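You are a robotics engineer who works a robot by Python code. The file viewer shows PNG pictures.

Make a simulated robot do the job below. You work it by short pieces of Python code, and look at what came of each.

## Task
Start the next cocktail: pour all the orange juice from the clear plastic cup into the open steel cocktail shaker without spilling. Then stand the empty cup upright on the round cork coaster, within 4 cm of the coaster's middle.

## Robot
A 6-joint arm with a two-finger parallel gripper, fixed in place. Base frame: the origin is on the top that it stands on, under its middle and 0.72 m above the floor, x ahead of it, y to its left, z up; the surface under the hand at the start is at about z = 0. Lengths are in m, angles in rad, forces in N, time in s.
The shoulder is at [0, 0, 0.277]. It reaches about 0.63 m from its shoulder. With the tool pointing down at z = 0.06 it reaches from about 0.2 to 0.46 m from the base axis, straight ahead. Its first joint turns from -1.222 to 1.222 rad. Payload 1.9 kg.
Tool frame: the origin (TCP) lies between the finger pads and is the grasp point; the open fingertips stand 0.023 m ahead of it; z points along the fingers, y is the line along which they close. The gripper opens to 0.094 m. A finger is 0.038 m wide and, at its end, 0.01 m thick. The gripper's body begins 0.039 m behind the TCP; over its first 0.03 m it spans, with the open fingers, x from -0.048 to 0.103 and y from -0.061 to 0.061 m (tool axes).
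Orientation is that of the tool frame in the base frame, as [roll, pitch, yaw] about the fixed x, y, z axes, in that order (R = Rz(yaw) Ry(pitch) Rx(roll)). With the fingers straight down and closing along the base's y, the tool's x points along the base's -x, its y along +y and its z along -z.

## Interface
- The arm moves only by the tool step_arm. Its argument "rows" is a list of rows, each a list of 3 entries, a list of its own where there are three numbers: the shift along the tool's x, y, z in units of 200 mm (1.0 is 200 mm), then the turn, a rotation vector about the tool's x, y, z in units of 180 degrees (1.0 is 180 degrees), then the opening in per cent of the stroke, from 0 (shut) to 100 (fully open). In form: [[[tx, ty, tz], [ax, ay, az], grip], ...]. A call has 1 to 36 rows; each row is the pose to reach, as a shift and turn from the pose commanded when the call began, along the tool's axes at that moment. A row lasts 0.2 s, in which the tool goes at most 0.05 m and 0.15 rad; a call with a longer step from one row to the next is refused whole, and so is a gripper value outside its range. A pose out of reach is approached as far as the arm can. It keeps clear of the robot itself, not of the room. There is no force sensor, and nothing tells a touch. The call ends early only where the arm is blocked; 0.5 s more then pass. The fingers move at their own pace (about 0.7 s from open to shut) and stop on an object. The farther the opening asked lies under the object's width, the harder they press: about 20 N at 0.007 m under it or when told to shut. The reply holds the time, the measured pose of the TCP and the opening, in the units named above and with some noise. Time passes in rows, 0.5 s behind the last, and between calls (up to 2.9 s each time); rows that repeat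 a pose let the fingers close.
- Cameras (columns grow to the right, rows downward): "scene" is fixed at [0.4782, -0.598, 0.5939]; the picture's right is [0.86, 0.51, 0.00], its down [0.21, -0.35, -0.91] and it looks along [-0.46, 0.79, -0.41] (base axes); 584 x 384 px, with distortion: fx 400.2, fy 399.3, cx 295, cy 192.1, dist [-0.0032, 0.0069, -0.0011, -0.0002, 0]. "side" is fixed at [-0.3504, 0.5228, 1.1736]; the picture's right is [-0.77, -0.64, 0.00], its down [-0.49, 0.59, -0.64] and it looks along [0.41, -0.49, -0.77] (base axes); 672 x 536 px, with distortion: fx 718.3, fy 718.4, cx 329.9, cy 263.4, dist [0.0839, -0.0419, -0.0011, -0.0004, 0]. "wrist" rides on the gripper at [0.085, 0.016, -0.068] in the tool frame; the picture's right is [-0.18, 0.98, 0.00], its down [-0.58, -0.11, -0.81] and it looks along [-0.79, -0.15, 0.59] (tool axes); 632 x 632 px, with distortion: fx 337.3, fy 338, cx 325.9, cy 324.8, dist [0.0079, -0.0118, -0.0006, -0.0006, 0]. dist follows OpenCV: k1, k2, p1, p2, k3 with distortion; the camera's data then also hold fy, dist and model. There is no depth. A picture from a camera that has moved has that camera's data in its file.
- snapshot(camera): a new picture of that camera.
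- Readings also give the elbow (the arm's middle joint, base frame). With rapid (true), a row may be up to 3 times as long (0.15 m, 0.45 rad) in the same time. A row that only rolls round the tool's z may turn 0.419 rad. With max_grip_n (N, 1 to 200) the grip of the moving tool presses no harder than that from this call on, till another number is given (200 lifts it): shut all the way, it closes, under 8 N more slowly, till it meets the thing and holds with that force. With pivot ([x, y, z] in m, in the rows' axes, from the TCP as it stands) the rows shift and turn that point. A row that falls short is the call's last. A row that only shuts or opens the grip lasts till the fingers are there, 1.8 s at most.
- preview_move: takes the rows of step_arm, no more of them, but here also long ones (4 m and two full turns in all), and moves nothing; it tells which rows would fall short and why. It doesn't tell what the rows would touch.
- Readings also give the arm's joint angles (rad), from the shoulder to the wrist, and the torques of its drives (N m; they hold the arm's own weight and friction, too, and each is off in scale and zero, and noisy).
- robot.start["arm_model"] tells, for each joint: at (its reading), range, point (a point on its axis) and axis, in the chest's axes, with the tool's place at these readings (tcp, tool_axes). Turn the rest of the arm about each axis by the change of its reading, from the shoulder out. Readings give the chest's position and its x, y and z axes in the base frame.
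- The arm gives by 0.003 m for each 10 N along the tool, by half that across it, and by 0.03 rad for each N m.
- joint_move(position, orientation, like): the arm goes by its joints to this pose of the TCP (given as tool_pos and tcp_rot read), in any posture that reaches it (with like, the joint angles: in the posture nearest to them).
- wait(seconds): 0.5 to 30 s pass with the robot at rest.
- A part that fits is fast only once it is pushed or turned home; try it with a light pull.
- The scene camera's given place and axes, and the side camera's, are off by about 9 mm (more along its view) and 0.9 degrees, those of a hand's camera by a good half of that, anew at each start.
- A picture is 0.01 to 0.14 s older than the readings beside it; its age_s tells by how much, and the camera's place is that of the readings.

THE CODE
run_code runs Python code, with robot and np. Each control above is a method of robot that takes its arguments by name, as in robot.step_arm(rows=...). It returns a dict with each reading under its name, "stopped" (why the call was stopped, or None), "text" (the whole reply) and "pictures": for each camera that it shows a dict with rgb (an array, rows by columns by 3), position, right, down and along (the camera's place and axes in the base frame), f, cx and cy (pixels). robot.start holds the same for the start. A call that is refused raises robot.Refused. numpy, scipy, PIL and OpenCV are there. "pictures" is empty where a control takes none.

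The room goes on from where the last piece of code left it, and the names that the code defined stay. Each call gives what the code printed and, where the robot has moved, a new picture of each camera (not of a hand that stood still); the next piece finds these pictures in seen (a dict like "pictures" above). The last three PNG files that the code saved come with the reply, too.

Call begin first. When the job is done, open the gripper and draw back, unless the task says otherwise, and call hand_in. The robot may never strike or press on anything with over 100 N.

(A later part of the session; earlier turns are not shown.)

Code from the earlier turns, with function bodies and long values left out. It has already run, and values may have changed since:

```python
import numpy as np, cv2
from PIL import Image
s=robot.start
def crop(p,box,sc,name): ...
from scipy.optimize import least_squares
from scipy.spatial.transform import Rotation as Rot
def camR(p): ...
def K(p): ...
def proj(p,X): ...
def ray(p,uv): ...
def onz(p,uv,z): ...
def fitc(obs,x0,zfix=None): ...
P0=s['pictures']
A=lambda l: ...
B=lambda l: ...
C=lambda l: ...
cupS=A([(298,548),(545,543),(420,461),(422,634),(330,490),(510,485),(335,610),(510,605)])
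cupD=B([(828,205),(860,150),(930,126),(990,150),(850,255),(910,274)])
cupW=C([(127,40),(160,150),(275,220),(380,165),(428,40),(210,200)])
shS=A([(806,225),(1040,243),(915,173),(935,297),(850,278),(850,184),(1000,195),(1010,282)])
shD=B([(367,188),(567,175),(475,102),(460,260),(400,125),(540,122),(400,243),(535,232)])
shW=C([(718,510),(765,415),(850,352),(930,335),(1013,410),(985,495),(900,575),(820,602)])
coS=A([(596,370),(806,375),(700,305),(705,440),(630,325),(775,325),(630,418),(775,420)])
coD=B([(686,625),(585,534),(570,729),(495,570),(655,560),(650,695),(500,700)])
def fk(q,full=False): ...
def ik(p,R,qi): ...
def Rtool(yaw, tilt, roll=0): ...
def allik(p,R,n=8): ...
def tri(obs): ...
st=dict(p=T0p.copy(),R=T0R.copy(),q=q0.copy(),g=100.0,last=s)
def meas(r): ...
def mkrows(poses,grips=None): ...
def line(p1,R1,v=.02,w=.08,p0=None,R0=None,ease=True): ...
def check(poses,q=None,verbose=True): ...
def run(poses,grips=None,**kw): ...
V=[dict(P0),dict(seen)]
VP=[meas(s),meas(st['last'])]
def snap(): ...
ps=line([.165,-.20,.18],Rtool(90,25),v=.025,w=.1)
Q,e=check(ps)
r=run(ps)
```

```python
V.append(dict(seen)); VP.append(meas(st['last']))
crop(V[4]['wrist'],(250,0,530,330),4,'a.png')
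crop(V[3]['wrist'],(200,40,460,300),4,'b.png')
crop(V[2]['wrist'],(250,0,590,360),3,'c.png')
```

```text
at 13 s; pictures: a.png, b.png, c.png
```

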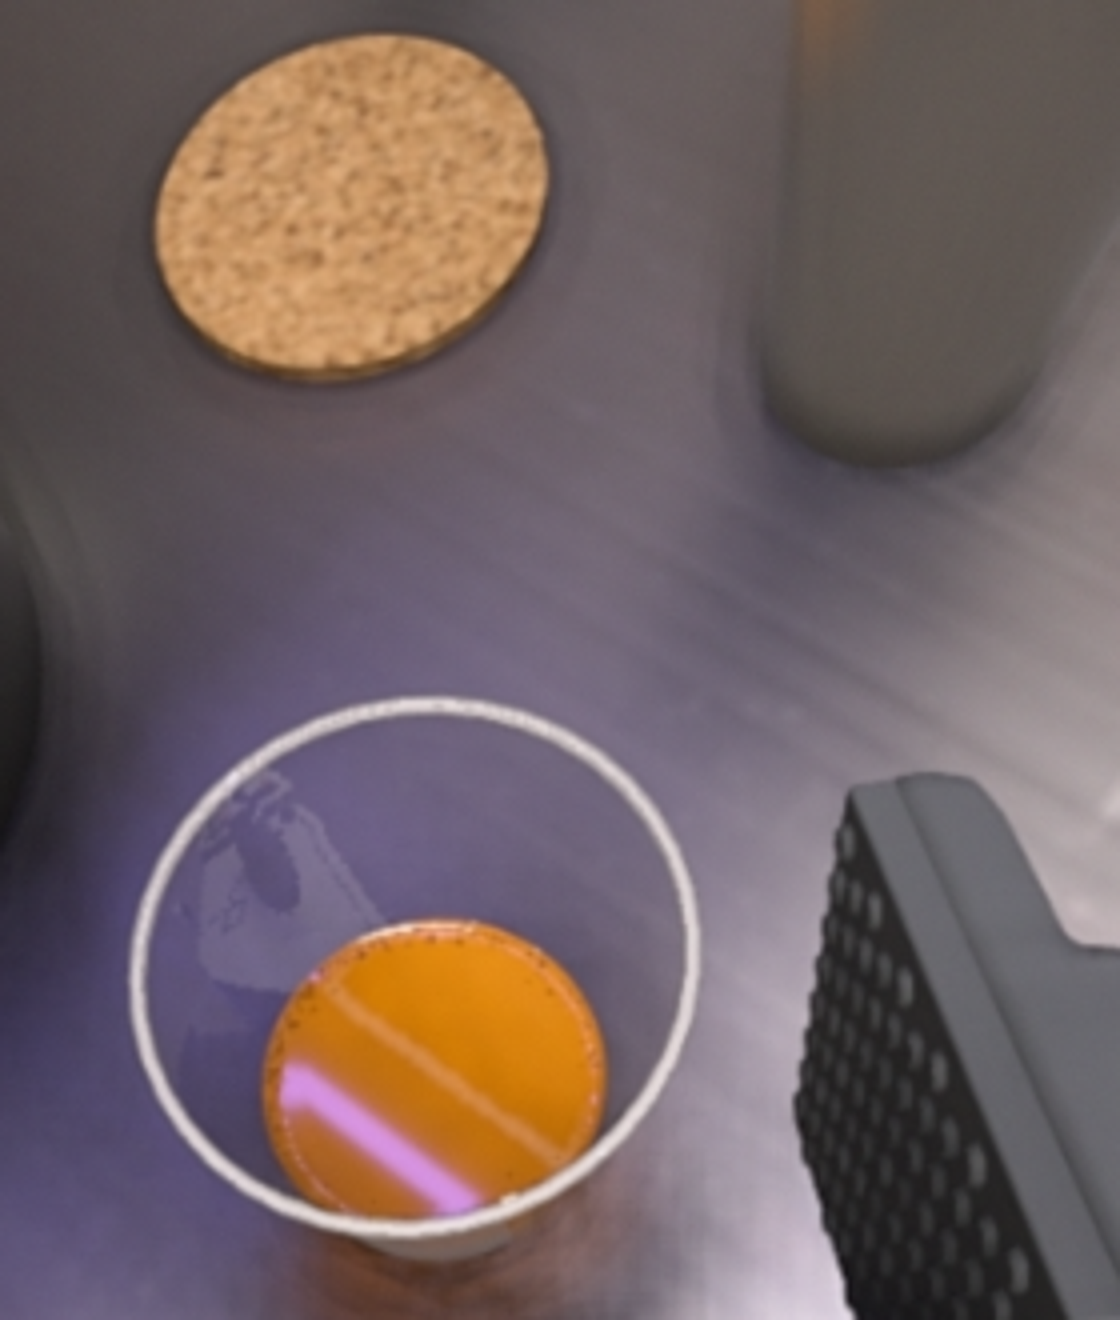

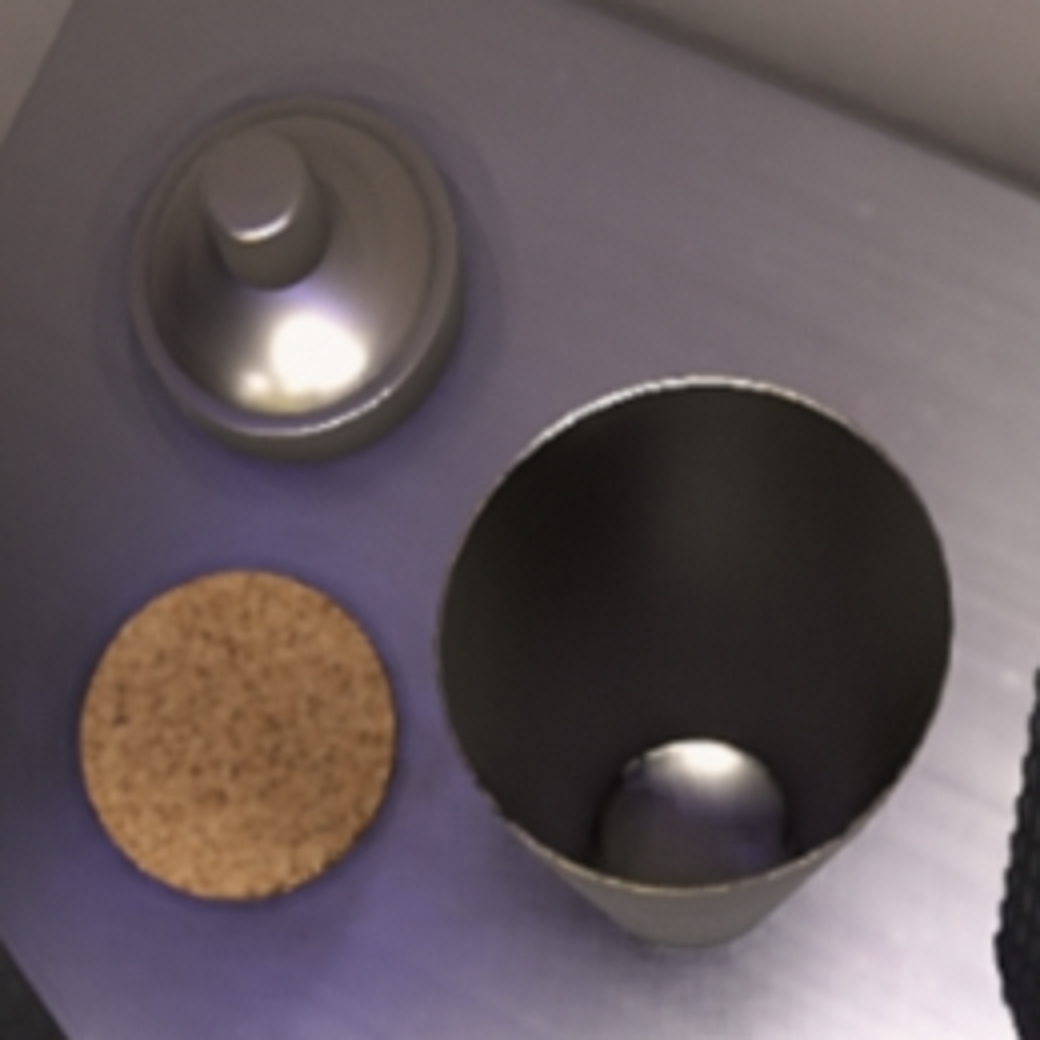

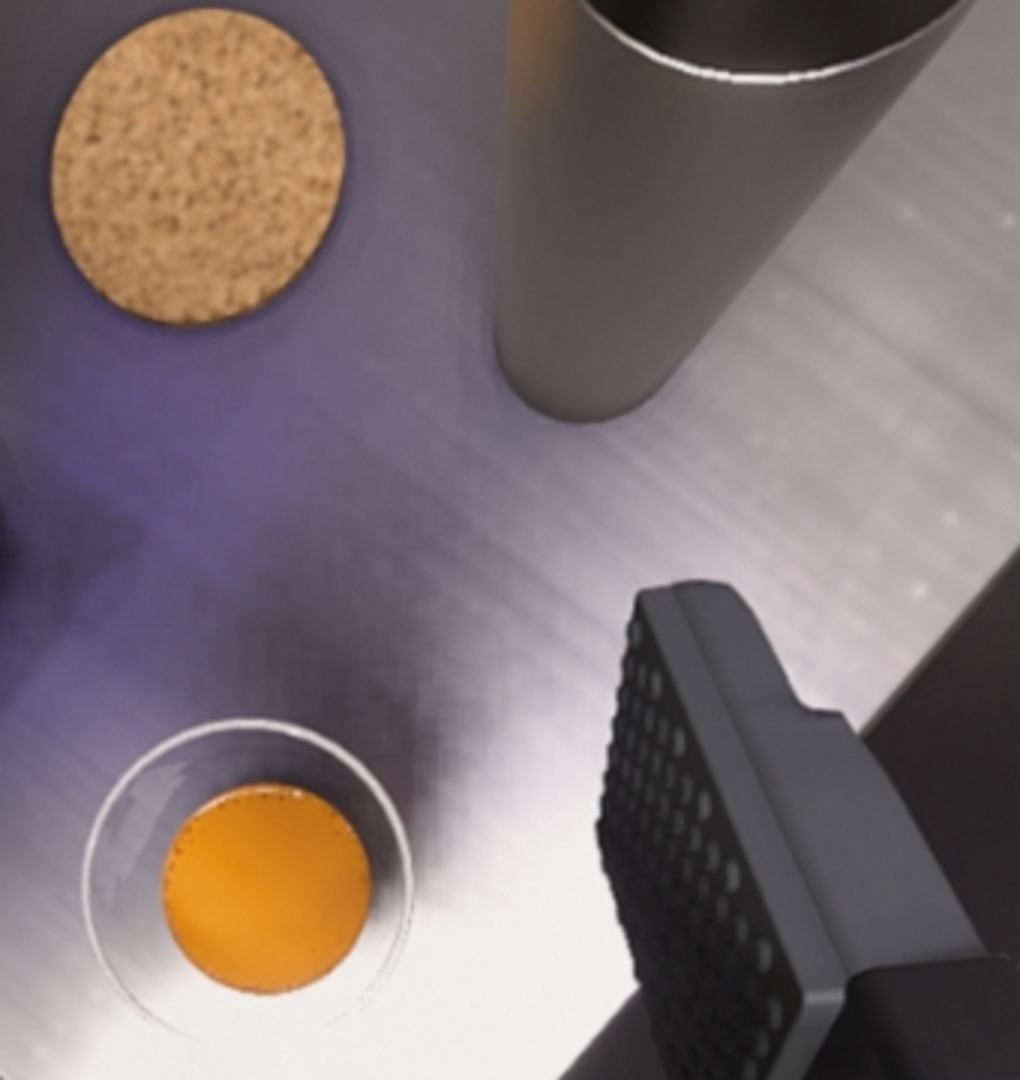

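```python
Z=lambda l,sc,o:(np.array(l)+.5)/sc-.5+o
a4=lambda l:Z(l,4,[250,0]); b3=lambda l:Z(l,4,[200,40]); c2=lambda l:Z(l,3,[250,0])
def contour(img,seed,thr):
    rgb=img.astype(float); m=((rgb[...,0]-rgb[...,2])>thr).astype(np.uint8)
    m=cv2.morphologyEx(m,cv2.MORPH_CLOSE,np.ones((3,3),np.uint8))
    n,l=cv2.connectedComponents(m); m=(l==l[seed[1],seed[0]]).astype(np.uint8)
    m4=cv2.resize(m*255,None,fx=4,fy=4,interpolation=cv2.INTER_LINEAR)>127
    c=max(cv2.findContours(m4.astype(np.uint8),cv2.RETR_EXTERNAL,cv2.CHAIN_APPROX_NONE)[0],key=len)[:,0]
    c=(c+.5)/4-.5; return c[np.linspace(0,len(c)-1,13).astype(int)[:-1]]
obs=[('cup',0,'scene',cupS),('cup',0,'side',cupD),('cup',0,'wrist',cupW),('sh',0,'scene',shS),('sh',0,'side',shD),('sh',0,'wrist',shW),('co',0,'scene',coS),('co',0,'side',coD),
('cup',4,'wrist',a4([(435,705),(138,975),(693,945),(390,1228),(230,782),(600,762),(230,1175),(600,1152)])),
('cup',2,'wrist',c2([(250,722),(86,885),(409,885),(130,772),(360,770),(130,998)])),
('sh',3,'wrist',b3([(705,379),(441,640),(951,620),(680,889),(520,460),(870,440),(515,825),(870,810)])),
('sh',2,'wrist',c2([(760,79),(650,53),(590,8),(880,53),(950,10)])),
('ju',4,'wrist',a4([(440,920),(263,1090),(607,1075),(320,972),(560,965),(295,1180)])),
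('ju',2,'wrist',c2([(268,783),(163,888),(371,885),(265,994),(195,812),(342,815),(195,965),(340,962)])),
('ju',0,'scene',A([(332,665),(518,660),(425,595),(425,737)])),
('ju',0,'wrist',C([(275,125),(173,10),(380,10),(205,90),(350,85)])),
('cb',0,'scene',A([(425,781),(355,750),(497,745),(385,774),(470,770)])),
('cb',4,'wrist',a4([(440,1260),(380,1248),(500,1247)])),
('sb',0,'scene',A([(895,611),(817,565),(970,570),(850,600),(940,600)])),
('sb',0,'side',B([(500,441),(440,405),(565,390),(465,432),(540,425)])),
('sb',2,'wrist',c2([(580,423),(500,360),(530,406),(645,402)])),
('sb',4,'wrist',a4([(885,467),(790,425),(990,428)])),
('co',4,'wrist',a4([(390,34),(156,230),(548,175),(310,370),(230,100),(510,80),(200,325),(470,315)])),
('co',3,'wrist',contour(V[3]['wrist']['rgb'],(259,223),25)),
('co',2,'wrist',contour(V[2]['wrist']['rgb'],(316,55),30)),
('co',1,'wrist',contour(V[1]['wrist']['rgb'],(433,65),25)),
]
def corr(p,d):
    Rc=camR(p).T; Rn=Rc@Rot.from_rotvec(d[3:]).as_matrix(); q=dict(p)
    q['position']=p['position']+Rc@d[:3]; q['right'],q['down'],q['along']=Rn.T; return q
def unpack(x):
    D=dict(wrist=x[:6],scene=x[6:12],side=x[12:18]); y=x[18:]
    Cc=dict(cup=y[0:4],ju=[y[0],y[1],y[4],y[5]],cb=[y[0],y[1],y[16],y[6]],sh=y[7:11],sb=[y[7],y[8],y[16],y[11]],co=[y[12],y[13],y[14]+y[16],y[15]])
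    return D,Cc
th=np.linspace(0,2*np.pi,361)
def circ(c): return np.c_[c[0]+c[3]*np.cos(th),c[1]+c[3]*np.sin(th),np.full(len(th),c[2])]
def res(x,sep=False):
    D,Cc=unpack(x); r=[]
    for n,i,cam,uv in obs:
        p=corr(V[i][cam],D[cam]); c=np.array(Cc[n]); P=onz(p,uv,c[2]); dv=P[:,:2]-c[:2]; L=np.linalg.norm(dv,axis=1)
        Pn=P.copy(); Pn[:,:2]=c[:2]+dv/L[:,None]*c[3]
        tn=np.c_[-dv[:,1],dv[:,0],0*L]/L[:,None]
        u0=proj(p,Pn); t2=proj(p,Pn+1e-4*tn)-u0; t2/=np.linalg.norm(t2,axis=1)[:,None]
        e=uv-u0; r.append(e[:,0]*t2[:,1]-e[:,1]*t2[:,0])
    if sep: return r
    pr=np.r_[x[:3]/.004,x[3:6]/.007,x[6:9]/.007,x[9:12]/.012,x[12:15]/.007,x[15:18]/.012,(x[32]-.005)/.0015,x[34]/.002]
    return np.r_[np.concatenate(r)/1.2,pr]
x0=np.r_[np.zeros(18),.16,-.125,.09,.045,.035,.035,.03,.285,.043,.17,.044,.03,.16,.12,.005,.05,0]
o=least_squares(res,x0,x_scale=.01,loss='soft_l1'); D,Cc=unpack(o.x)
np.set_printoptions(precision=4)
print(D); 
for k,v in Cc.items(): print(k,np.array(v))
for ob,r in zip(obs,res(o.x,True)): print(ob[:3],r.round(1))
print(np.sqrt(np.diag(np.linalg.inv(o.jac.T@o.jac))))
pm,Rm=VP[4]
ft=np.array([[.019,.047,.023],[.019,-.047,.023],[-.019,.047,.023],[-.019,-.047,.023]])
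print(proj(V[4]['wrist'],pm+ft@Rm.T),proj(corr(V[4]['wrist'],D['wrist']),pm+ft@Rm.T))
```

```text
{'wrist': array([-0.    , -0.0005, -0.003 , -0.0038,  0.0106,  0.0057]), 'scene': array([ 0.0034,  0.0066, -0.0204,  0.0003,  0.0137,  0.    ]), 'side': array([-0.0009, -0.0002, -0.0056,  0.0078, -0.0011, -0.0017])}
cup [ 0.1744 -0.13    0.0812  0.0456]
ju [ 0.1744 -0.13    0.0228  0.0351]
cb [ 0.1744 -0.13   -0.0014  0.0331]
sh [0.3008 0.0408 0.162  0.0446]
sb [ 0.3008  0.0408 -0.0014  0.031 ]
co [0.1774 0.1149 0.0026 0.0505]
('cup', 0, 'scene') [ 0.2 -0.1 -0.4  0.2 -0.5 -0.3  0.6  0.2]
('cup', 0, 'side') [-0.4  0.4 -0.5  0.2 -1.   1. ]
('cup', 0, 'wrist') [ 1.7  0.  -0.3 -0.3 -0.5 -0.1]
('sh', 0, 'scene') [-0.7  0.2 -0.   0.4 -0.4  0.5 -0.2  0.9]
('sh', 0, 'side') [ 0.7 -0.3  0.1 -0.1 -0.1 -0.1  0.5 -0. ]
('sh', 0, 'wrist') [-0.  -0.6 -0.5  0.3  1.   0.7  0.1  0.2]
('co', 0, 'scene') [-0.2  0.3 -0.2 -1.   0.9 -0.5 -0.7  0.2]
('co', 0, 'side') [0.3 0.5 0.2 0.1 0.7 0.9 1.5]
('cup', 4, 'wrist') [ 0.4  0.7 -0.6 -0.1  0.7  0.1 -0.5 -0.7]
('cup', 2, 'wrist') [ 0.5 -1.1  2.1 -1.1  2.1 -0.7]
('sh', 3, 'wrist') [-0.8  0.8 -1.3 -0.4  0.4 -1.   0.1 -0.8]
('sh', 2, 'wrist') [ 0.4 -0.3 -0.7  1.   1.3]
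('ju', 4, 'wrist') [ 0.5  0.4 -1.   1.7 -0.6  0.5]
('ju', 2, 'wrist') [ 0.1 -1.   1.2 -0.2 -0.8  0.9 -0.8  1.1]
('ju', 0, 'scene') [ 0.2 -0.5 -0.4 -0.3]
('ju', 0, 'wrist') [-0.1  1.  -0.9 -0.1 -0.8]
('cb', 0, 'scene') [-0.3  0.6  0.2 -0.1 -0.3]
('cb', 4, 'wrist') [-0.1  0.5 -0.4]
('sb', 0, 'scene') [-0.3 -0.6 -1.  -0.7  0.4]
('sb', 0, 'side') [-0.8 -0.2 -0.2 -0.3 -0.2]
('sb', 2, 'wrist') [ 0.1 -0.1 -0.3  0.5]
('sb', 4, 'wrist') [-0.1  1.5  0.5]
('co', 4, 'wrist') [-0.2  0.8 -0.8 -0.6  2.2 -0.7  0.9 -0.6]
('co', 3, 'wrist') [-0.9 -0.3  0.3 -0.1  0.6  0.7  0.4 -0.1 -0.6 -0.4  0.2 -0.5]
('co', 2, 'wrist') [-0.9 -1.1 -0.9 -1.  -0.7 -0.9 -0.9 -0.5  0.1  0.8  1.   0. ]
('co', 1, 'wrist') [-0.2  0.4  0.1  0.6  0.1 -0.1  0.3  0.1  0.9  1.2  0.6 -0.3]
[0.0016 0.0015 0.0014 0.0035 0.0031 0.0035 0.0057 0.0054 0.0049 0.0064 0.0067 0.006  0.0062 0.0063 0.0066 0.0047 0.0047 0.0064 0.0009 0.001  0.0014 0.0003
 0.002  0.0004 0.0008 0.0009 0.0009 0.0015 0.0003 0.0008 0.0009 0.0009 0.0013 0.0003 0.0014]
[[465.5249 191.2408]
 [176.864  237.3061]
 [451.4891 279.2486]
 [224.2218 307.2629]] [[456.8808 194.9887]
 [175.7051 240.0252]
 [444.4876 279.699 ]
 [222.2273 307.9982]]
at 13 s; pictures: none, as the robot has not moved
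```

```python
from PIL import ImageDraw
def cc(v,cam): return corr(v[cam],D[cam])
def over(p,box,sc,name,lines=[],pts=[]):
    im=Image.fromarray(p['rgb']).crop(box); im=im.resize((im.width*sc,im.height*sc),Image.BICUBIC); d=ImageDraw.Draw(im)
    f=lambda X:[tuple(u) for u in (proj(p,X)+.5-box[:2])*sc-.5]
    for L in lines: d.line(f(L),fill=(0,255,255),width=1)
    for X in pts:
        for u in f(X): d.ellipse([u[0]-3,u[1]-3,u[0]+3,u[1]+3],outline=(255,0,0))
    im.save(name)
def sph(p,c,r):
    d=c-p['position']; d/=np.linalg.norm(d); a=np.cross(d,[0,0,1]); a/=np.linalg.norm(a); b=np.cross(d,a)
    return c+r*(np.outer(np.cos(th),a)+np.outer(np.sin(th),b))
def box(lo,hi):
    (a,b,c),(d,e,f)=lo,hi
    return np.array([(a,b,c),(d,b,c),(d,e,c),(a,e,c),(a,b,c),(a,b,f),(d,b,f),(d,b,c),(d,b,f),(d,e,f),(d,e,c),(d,e,f),(a,e,f),(a,e,c),(a,e,f),(a,b,f)])
GB=[box((-.019,.047,-.03),(.019,.057,.023)),box((-.019,-.057,-.03),(.019,-.047,.023)),box((-.027,-.061,-.1),(.027,.061,-.039))]
for i,nm,bx in ((0,'a.png',(190,0,370,200)),(4,'b.png',(130,200,320,380))):
    p=cc(V[i],'scene'); pm,Rm=VP[i]; W=pm-.167*Rm[:,2]
    over(p,bx,5,nm,[sph(p,W,.05)]+[pm+g@Rm.T for g in GB],[W,pm,cc(V[i],'wrist')['position']])
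print(tri([(cc(V[0],'wrist'),(452,320)),(cc(V[0],'side'),(126,220)),(cc(V[0],'scene'),(557,336))]))
for z in (.12,.14,.16): print(z,onz(cc(V[0],'wrist'),[(452,320),(148,162),(123.5,146),(85,127.5),(45,121)],z))
crop(V[1]['side'],(300,160,460,320),6,'c.png')
```

```text
(array([0.6148, 0.02  , 0.125 ]), [array([-0.6,  0.5]), array([-0.8,  0.1]), array([-1.3,  0.1])])
0.12 [[ 0.6205  0.0228  0.12  ]
 [ 0.2528 -0.3418  0.12  ]
 [ 0.2322 -0.3568  0.12  ]
 [ 0.2081 -0.3831  0.12  ]
 [ 0.1948 -0.4179  0.12  ]]
0.14 [[ 0.5917  0.0152  0.14  ]
 [ 0.2441 -0.3294  0.14  ]
 [ 0.2247 -0.3437  0.14  ]
 [ 0.2019 -0.3685  0.14  ]
 [ 0.1893 -0.4014  0.14  ]]
0.16 [[ 0.5629  0.0075  0.16  ]
 [ 0.2355 -0.3171  0.16  ]
 [ 0.2171 -0.3305  0.16  ]
 [ 0.1957 -0.3539  0.16  ]
 [ 0.1838 -0.3849  0.16  ]]
at 13 s; pictures: a.png, b.png, c.png
```

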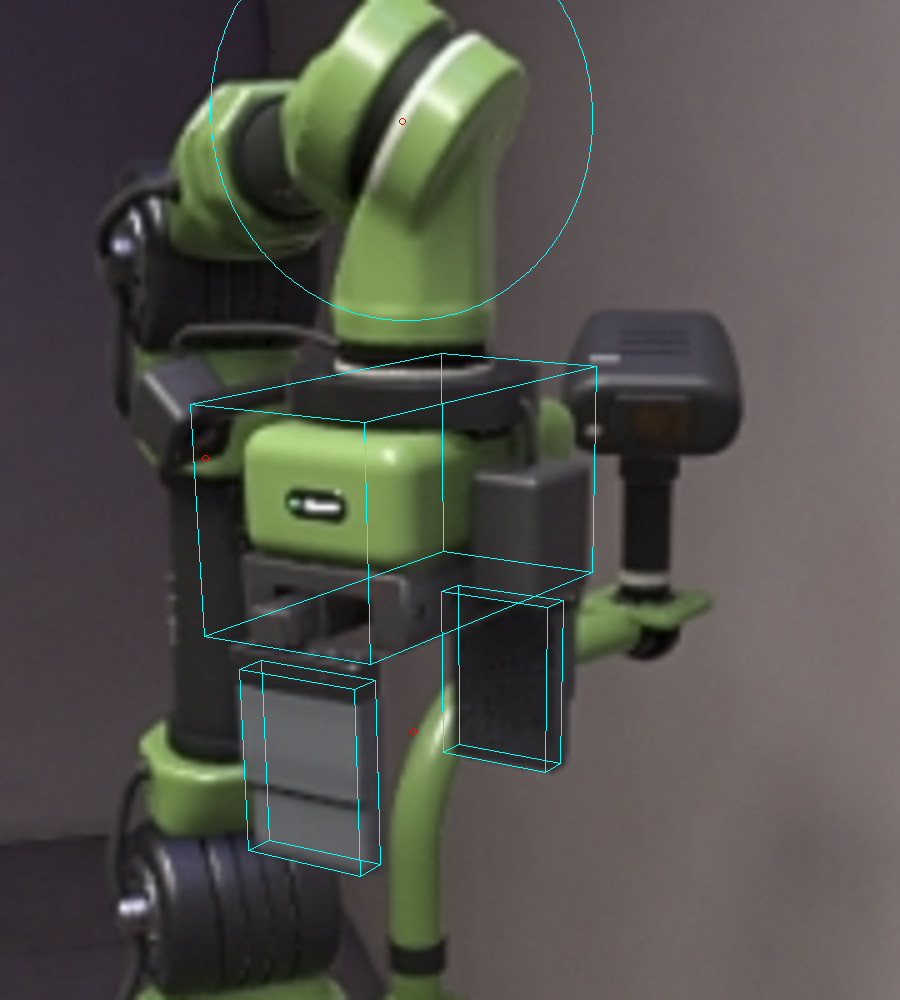

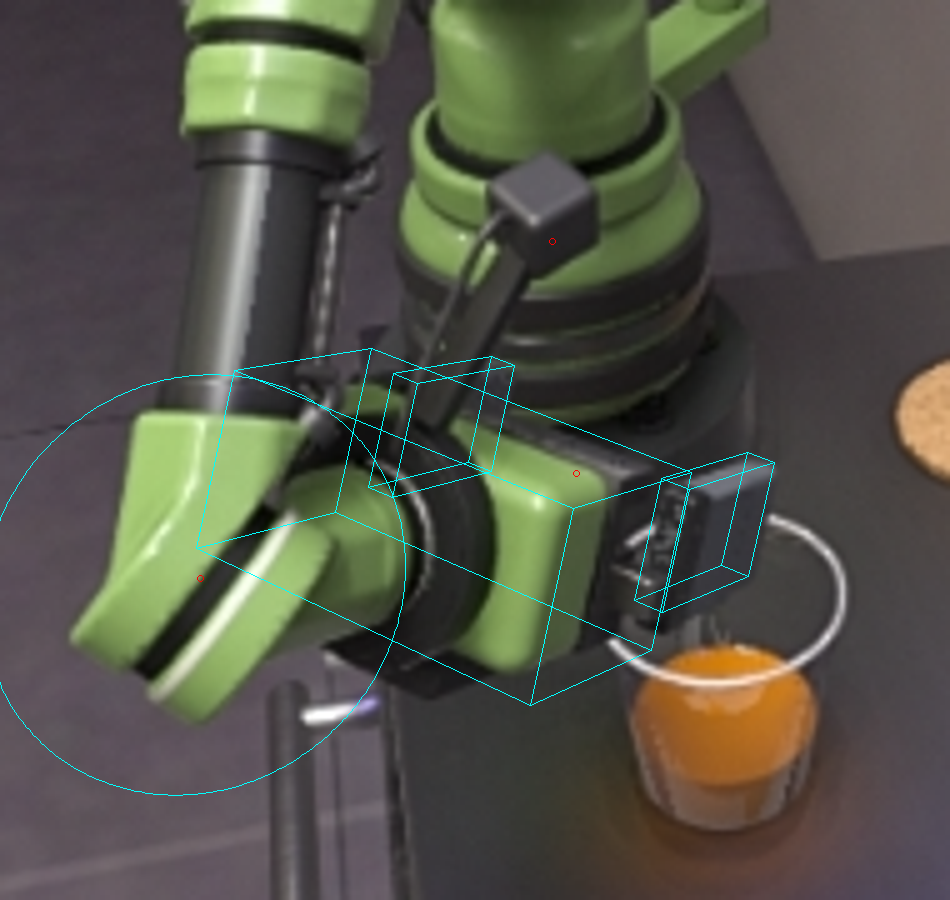

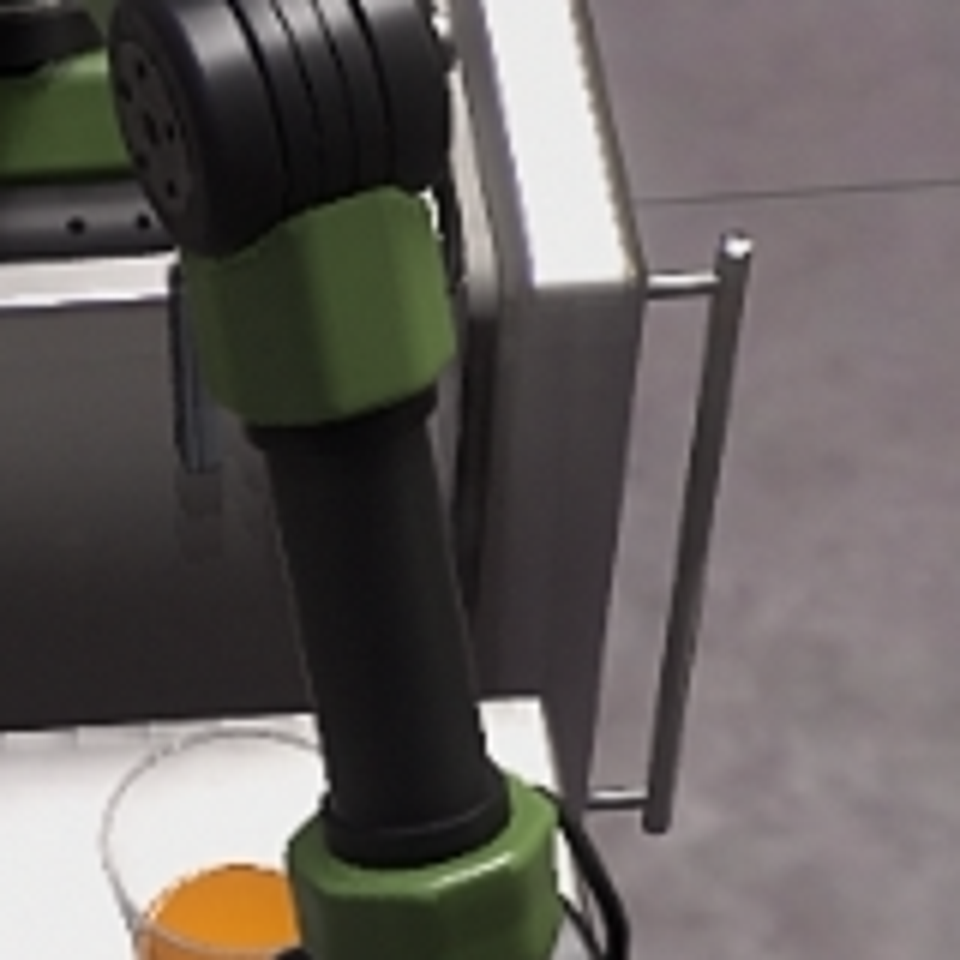

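```python
YAW=85;TILT=20
Rg=Rtool(YAW,TILT); u=np.array([np.cos(np.radians(YAW)),np.sin(np.radians(YAW)),0]); ez=np.array([0,0,1.])
Cup=np.array([.1744,-.130,0])
ps=line(Cup-.056*u+.115*ez,Rg,v=.02,w=.06)
Q,e=check(ps); assert e<1e-3
check(line(Cup-.056*u+.045*ez,Rg,p0=ps[-1][0],R0=Rg),Q[-1])
r=run(ps); robot.wait(seconds=.5); v=snap(); V.append(v); VP.append(meas(r))
def show(v,name='a.png',bx=(130,100,530,450),sc=3):
    over(cc(v,'wrist'),bx,sc,name,[circ(Cc[k]) for k in ('cup','ju','cb','co','sh')])
show(v)
```

```text
n 6 maxerr 0.0000 max dq 0.054 qend [ 1.1435  1.2536  0.      1.3563 -0.2252  2.0871 -0.4557] qmin [ 1.1327  1.0577  0.      1.3563 -0.3982  2.0871 -0.5176] qmax [ 1.1435  1.2536  0.      1.3755 -0.2252  2.2532 -0.4557] Wend [ 0.1558 -0.3421  0.1721]
n 6 maxerr 0.0000 max dq 0.065 qend [ 1.1435  1.5082  0.      1.1399 -0.1986  2.0363 -0.4452] qmin [ 1.1435  1.2695  0.      1.1399 -0.2213  2.0354 -0.4541] qmax [ 1.1435  1.5082  0.      1.3458 -0.1982  2.0799 -0.445 ] Wend [ 0.1558 -0.3421  0.1021]
t 14.7 pos [ 0.1697 -0.186   0.1146] err mm [ 0.2 -0.2 -0.4] rot err [ 0.0031 -0.0018 -0.0018] gap 0.0939 stopped None
at 15 s; pictures: scene, wrist, side, a.png
```

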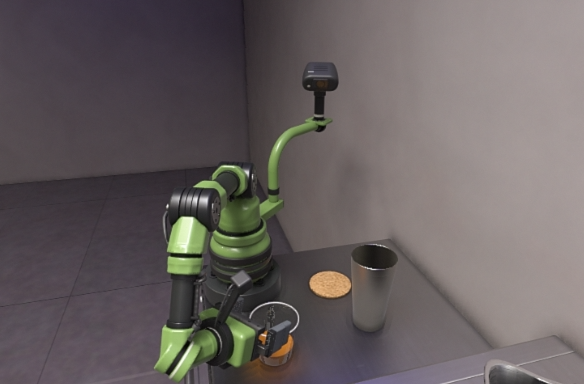

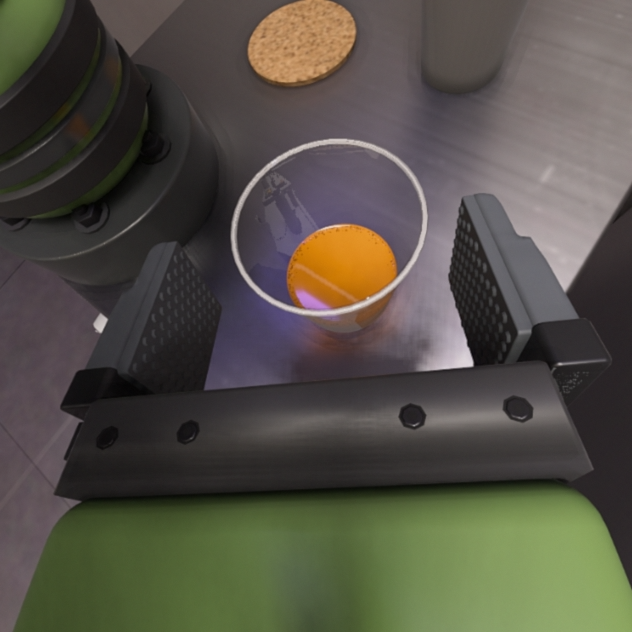

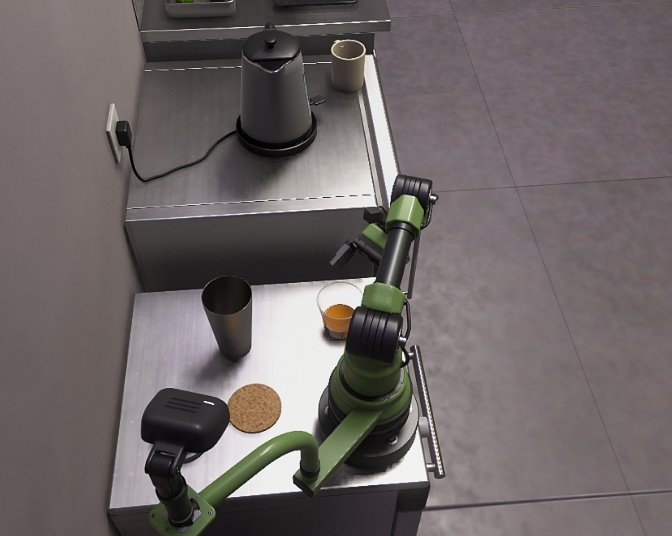

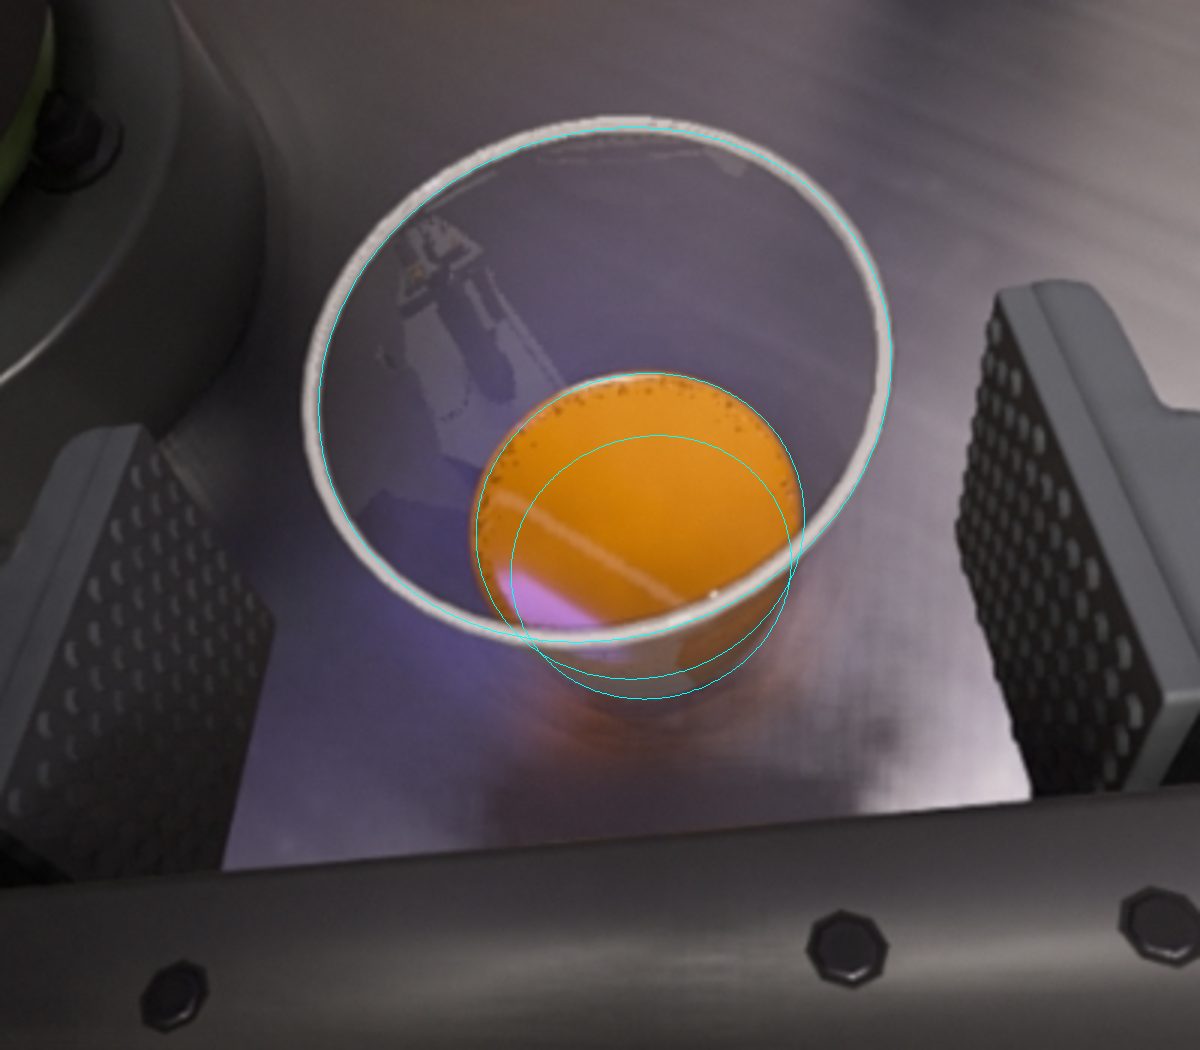

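```python
Cup=np.array([.1730,-.130,0])
ps=line(Cup-.055*u+.046*ez,Rg,v=.012,w=.06)
Q,e=check(ps); assert e<1e-3
r=run(ps); print(r['joint torques']); robot.wait(seconds=.5); v=snap(); V.append(v); VP.append(meas(r))
show(v,bx=(130,30,530,400))
crop(v['scene'],(150,260,330,384),6,'b.png')
```

```text
n 10 maxerr 0.0000 max dq 0.038 qend [ 1.1456  1.5003  0.      1.1568 -0.1948  2.0251 -0.4442] qmin [ 1.1436  1.2593  0.      1.1568 -0.2237  2.0251 -0.4551] qmax [ 1.1456  1.5003  0.      1.3529 -0.1948  2.0842 -0.4441] Wend [ 0.1545 -0.3411  0.1031]
t 17.5 pos [ 0.1681 -0.185   0.0449] err mm [-0.1 -0.2 -1.1] rot err [ 0.0031 -0.0018 -0.0018] gap 0.0939 stopped None
[0.15, -6.93, -0.13, -1.3, 0.34, 0.66, 0.04]
at 18 s; pictures: scene, wrist, side, a.png, b.png
```

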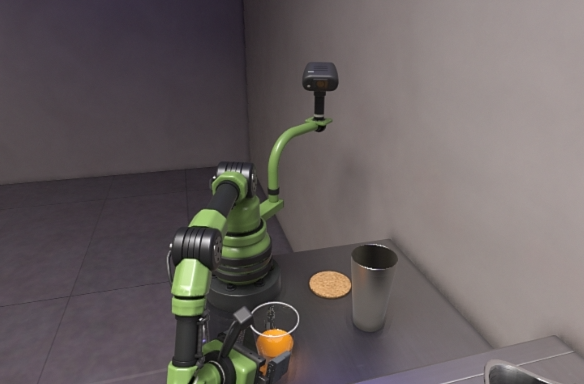

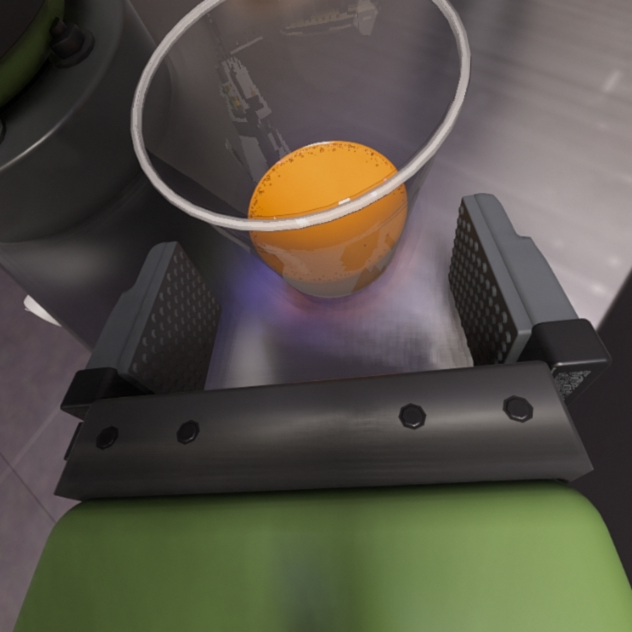

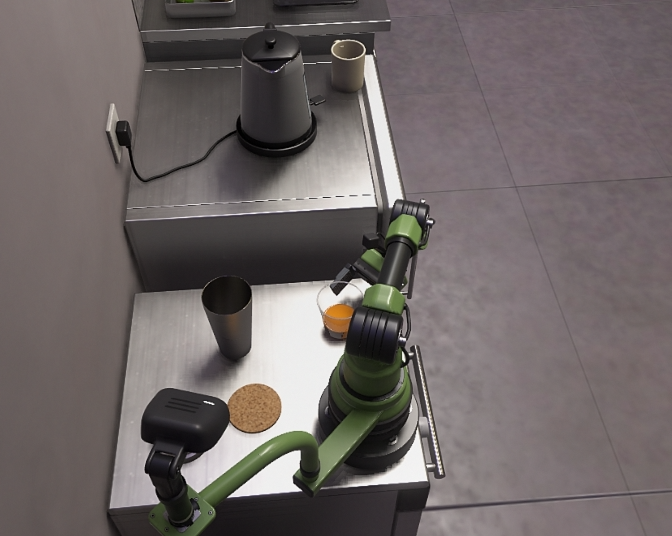

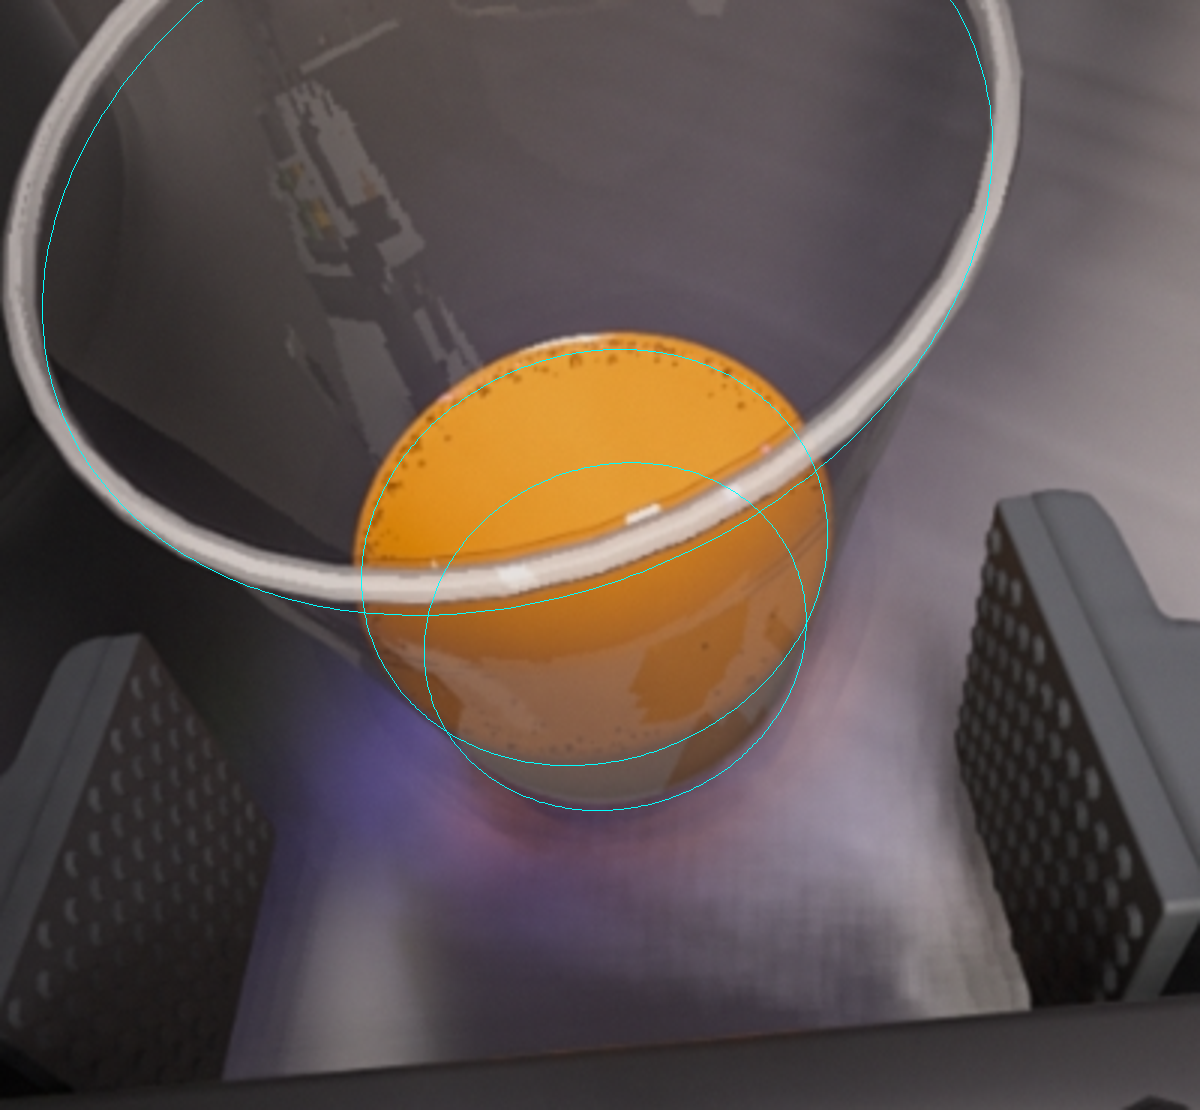

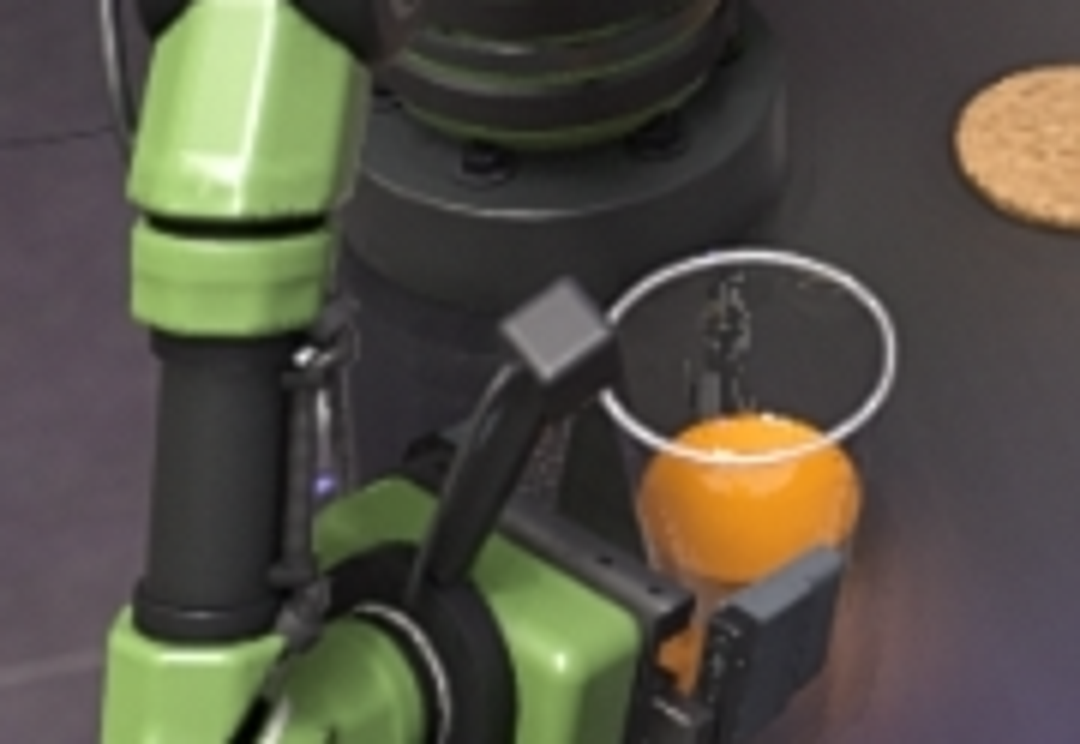

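```python
z5=lambda l:Z(l,3,[130,100]); z6=lambda l:Z(l,3,[130,30])
obs+=[('cup',5,'wrist',z5([(630,123),(310,400),(884,350),(570,638),(420,195),(800,178),(400,583),(800,545)])),
('ju',5,'wrist',z5([(645,373),(470,530),(530,420),(760,415)])),
('cup',6,'wrist',z6([(20,280),(135,10),(1007,90),(990,5),(400,586),(130,505),(700,515),(900,358)])),
('ju',6,'wrist',z6([(615,332),(353,560),(440,400),(780,400),(832,510)])),
('cb',6,'wrist',z6([(600,804),(500,778),(720,770)])),
('co',5,'wrist',contour(V[5]['wrist']['rgb'],(302,42),45)[[1,2,3,7,8,9]])]
fo=np.array([(462.5,198),(177,243),(449,277),(221,307)])
def res2(x):
    Dd,_=unpack(x); pm,Rm=VP[4]
    return np.r_[res(x),((proj(corr(V[4]['wrist'],Dd['wrist']),pm+ft@Rm.T)-fo)/2.5).ravel()]
o=least_squares(res2,o.x,x_scale=.01,loss='soft_l1'); D,Cc=unpack(o.x)
print(D); 
for k,v_ in Cc.items(): print(k,np.array(v_))
for ob,r_ in list(zip(obs,res(o.x,True)))[-6:]: print(ob[:3],r_.round(1))
print(res2(o.x)[-8:]*2.5)
p=cc(V[6],'wrist'); pm,Rm=VP[6]
c=Cc['cup']; print('cup rim centre rel TCP: along u',(c[:3]-pm)@u,'lateral',(c[:3]-pm)@Rm[:,1],'up',c[2]-pm[2])
# rail front top edge
for uv in [(325,380),(200,391),(450,370)]:
    d=ray(p,uv)[0]@Rm; c0=(p['position']-pm)@Rm; print(c0+d*(-.039-c0[2])/d[2])
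show(V[6],bx=(130,30,530,400))
```

```text
{'wrist': array([-0.0008, -0.0007, -0.0012, -0.0019,  0.013 ,  0.0054]), 'scene': array([ 0.002 ,  0.0043, -0.016 , -0.0021,  0.0168,  0.0058]), 'side': array([-0.0006,  0.0006, -0.0064,  0.009 , -0.0014, -0.0059])}
cup [ 0.174  -0.1303  0.0844  0.0449]
ju [ 0.174  -0.1303  0.0259  0.0348]
cb [ 0.174  -0.1303 -0.001   0.0318]
sh [0.3004 0.0408 0.1615 0.0446]
sb [ 0.3004  0.0408 -0.001   0.031 ]
co [0.1772 0.1148 0.0026 0.0505]
('cup', 5, 'wrist') [ 2.4 -0.9  3.1 -0.7  0.9  2.6 -1.   0.7]
('ju', 5, 'wrist') [ 1.2 -1.   1.6  0.9]
('cup', 6, 'wrist') [ 0.1 -0.5 -1.2 -1.5  0.8 -0.4  0.3  0.6]
('ju', 6, 'wrist') [-1.2 -0.7 -0.2  0.2 -0.7]
('cb', 6, 'wrist') [ 0.8  0.1 -0.4]
('co', 5, 'wrist') [-1.3 -0.5 -0.3 -2.2 -0.2  1.6]
[-1.5641 -3.7113 -2.0325 -3.1404 -1.7036  3.3287  1.0365  1.8658]
cup rim centre rel TCP: along u 0.0549661831420873 lateral 0.0011023105245302099 up 0.03949953284752896
[ 0.0296  0.0054 -0.039 ]
[ 0.0299 -0.0205 -0.039 ]
[ 0.0288  0.0291 -0.039 ]
at 18 s; pictures: a.png
```

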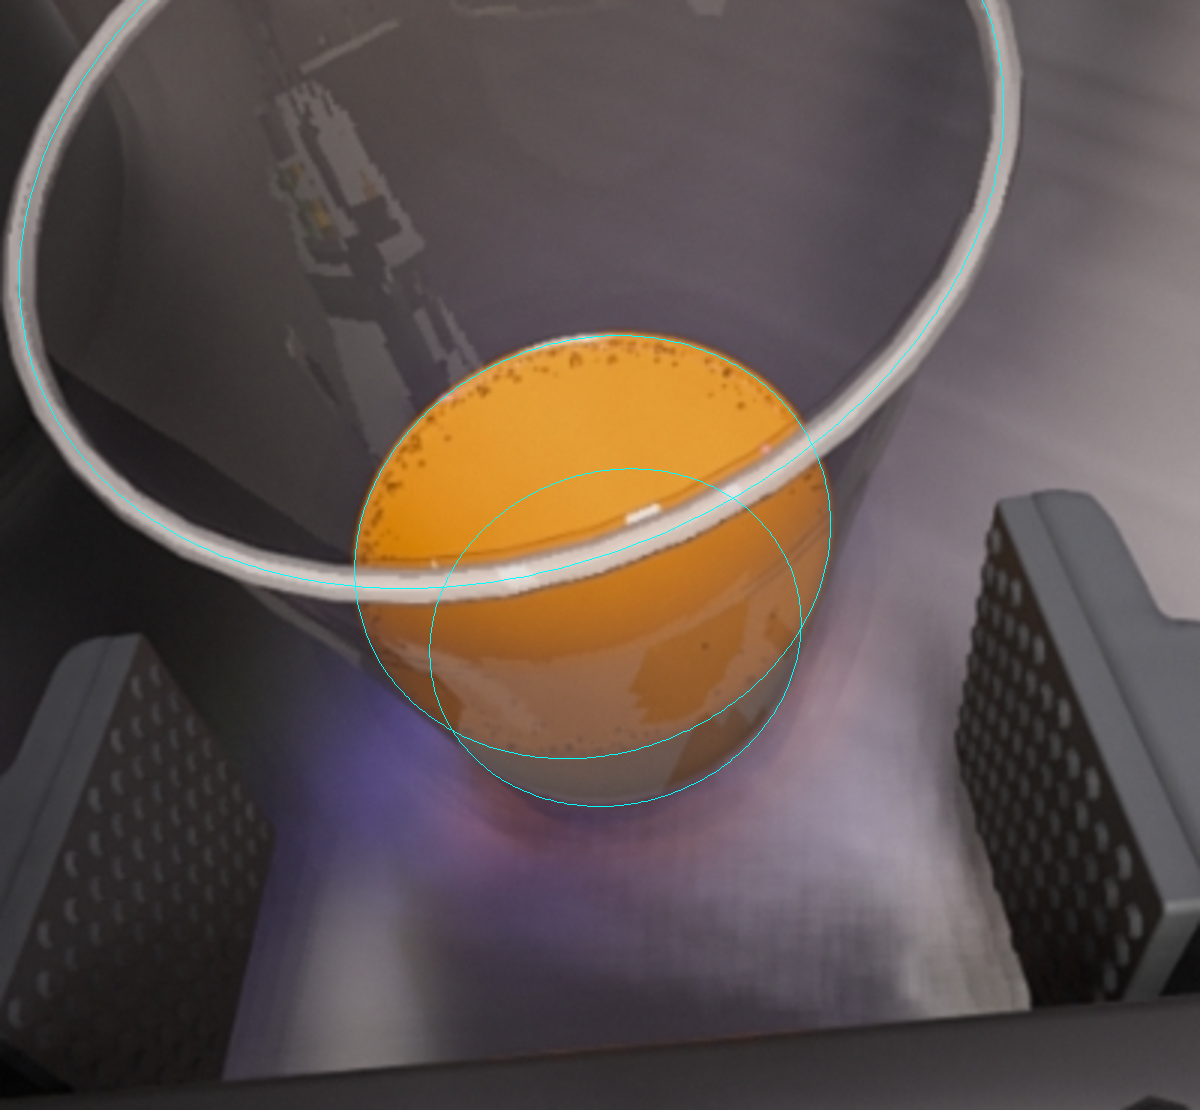

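```python
Cup=np.array([.1737,-.1303,0])
ps=line(Cup-.022*u+.048*ez,Rg,v=.006,w=.06)
Q,e=check(ps); assert e<1e-3
r=run(ps); print(r['joint torques']); robot.wait(seconds=.5); v=snap(); V.append(v); VP.append(meas(r))
show(v,bx=(50,50,620,450),sc=2)
crop(v['scene'],(180,270,330,384),7,'b.png')
```

```text
n 9 maxerr 0.0000 max dq 0.039 qend [ 1.0975  1.4307  0.      1.3831 -0.0459  1.817  -0.3979] qmin [ 1.0975  1.4307  0.      1.1645 -0.1899  1.817  -0.4421] qmax [ 1.1443  1.4978  0.      1.3831 -0.0459  2.0179 -0.3979] Wend [ 0.1581 -0.3085  0.1051]
t 20.3 pos [ 0.172  -0.1521  0.0488] err mm [0.2 0.1 0.8] rot err [ 0.     -0.0026 -0.0047] gap 0.0939 stopped None
[-0.24, -7.48, -0.14, -0.46, 0.26, 0.71, 0.03]
at 21 s; pictures: scene, wrist, side, a.png, b.png
```

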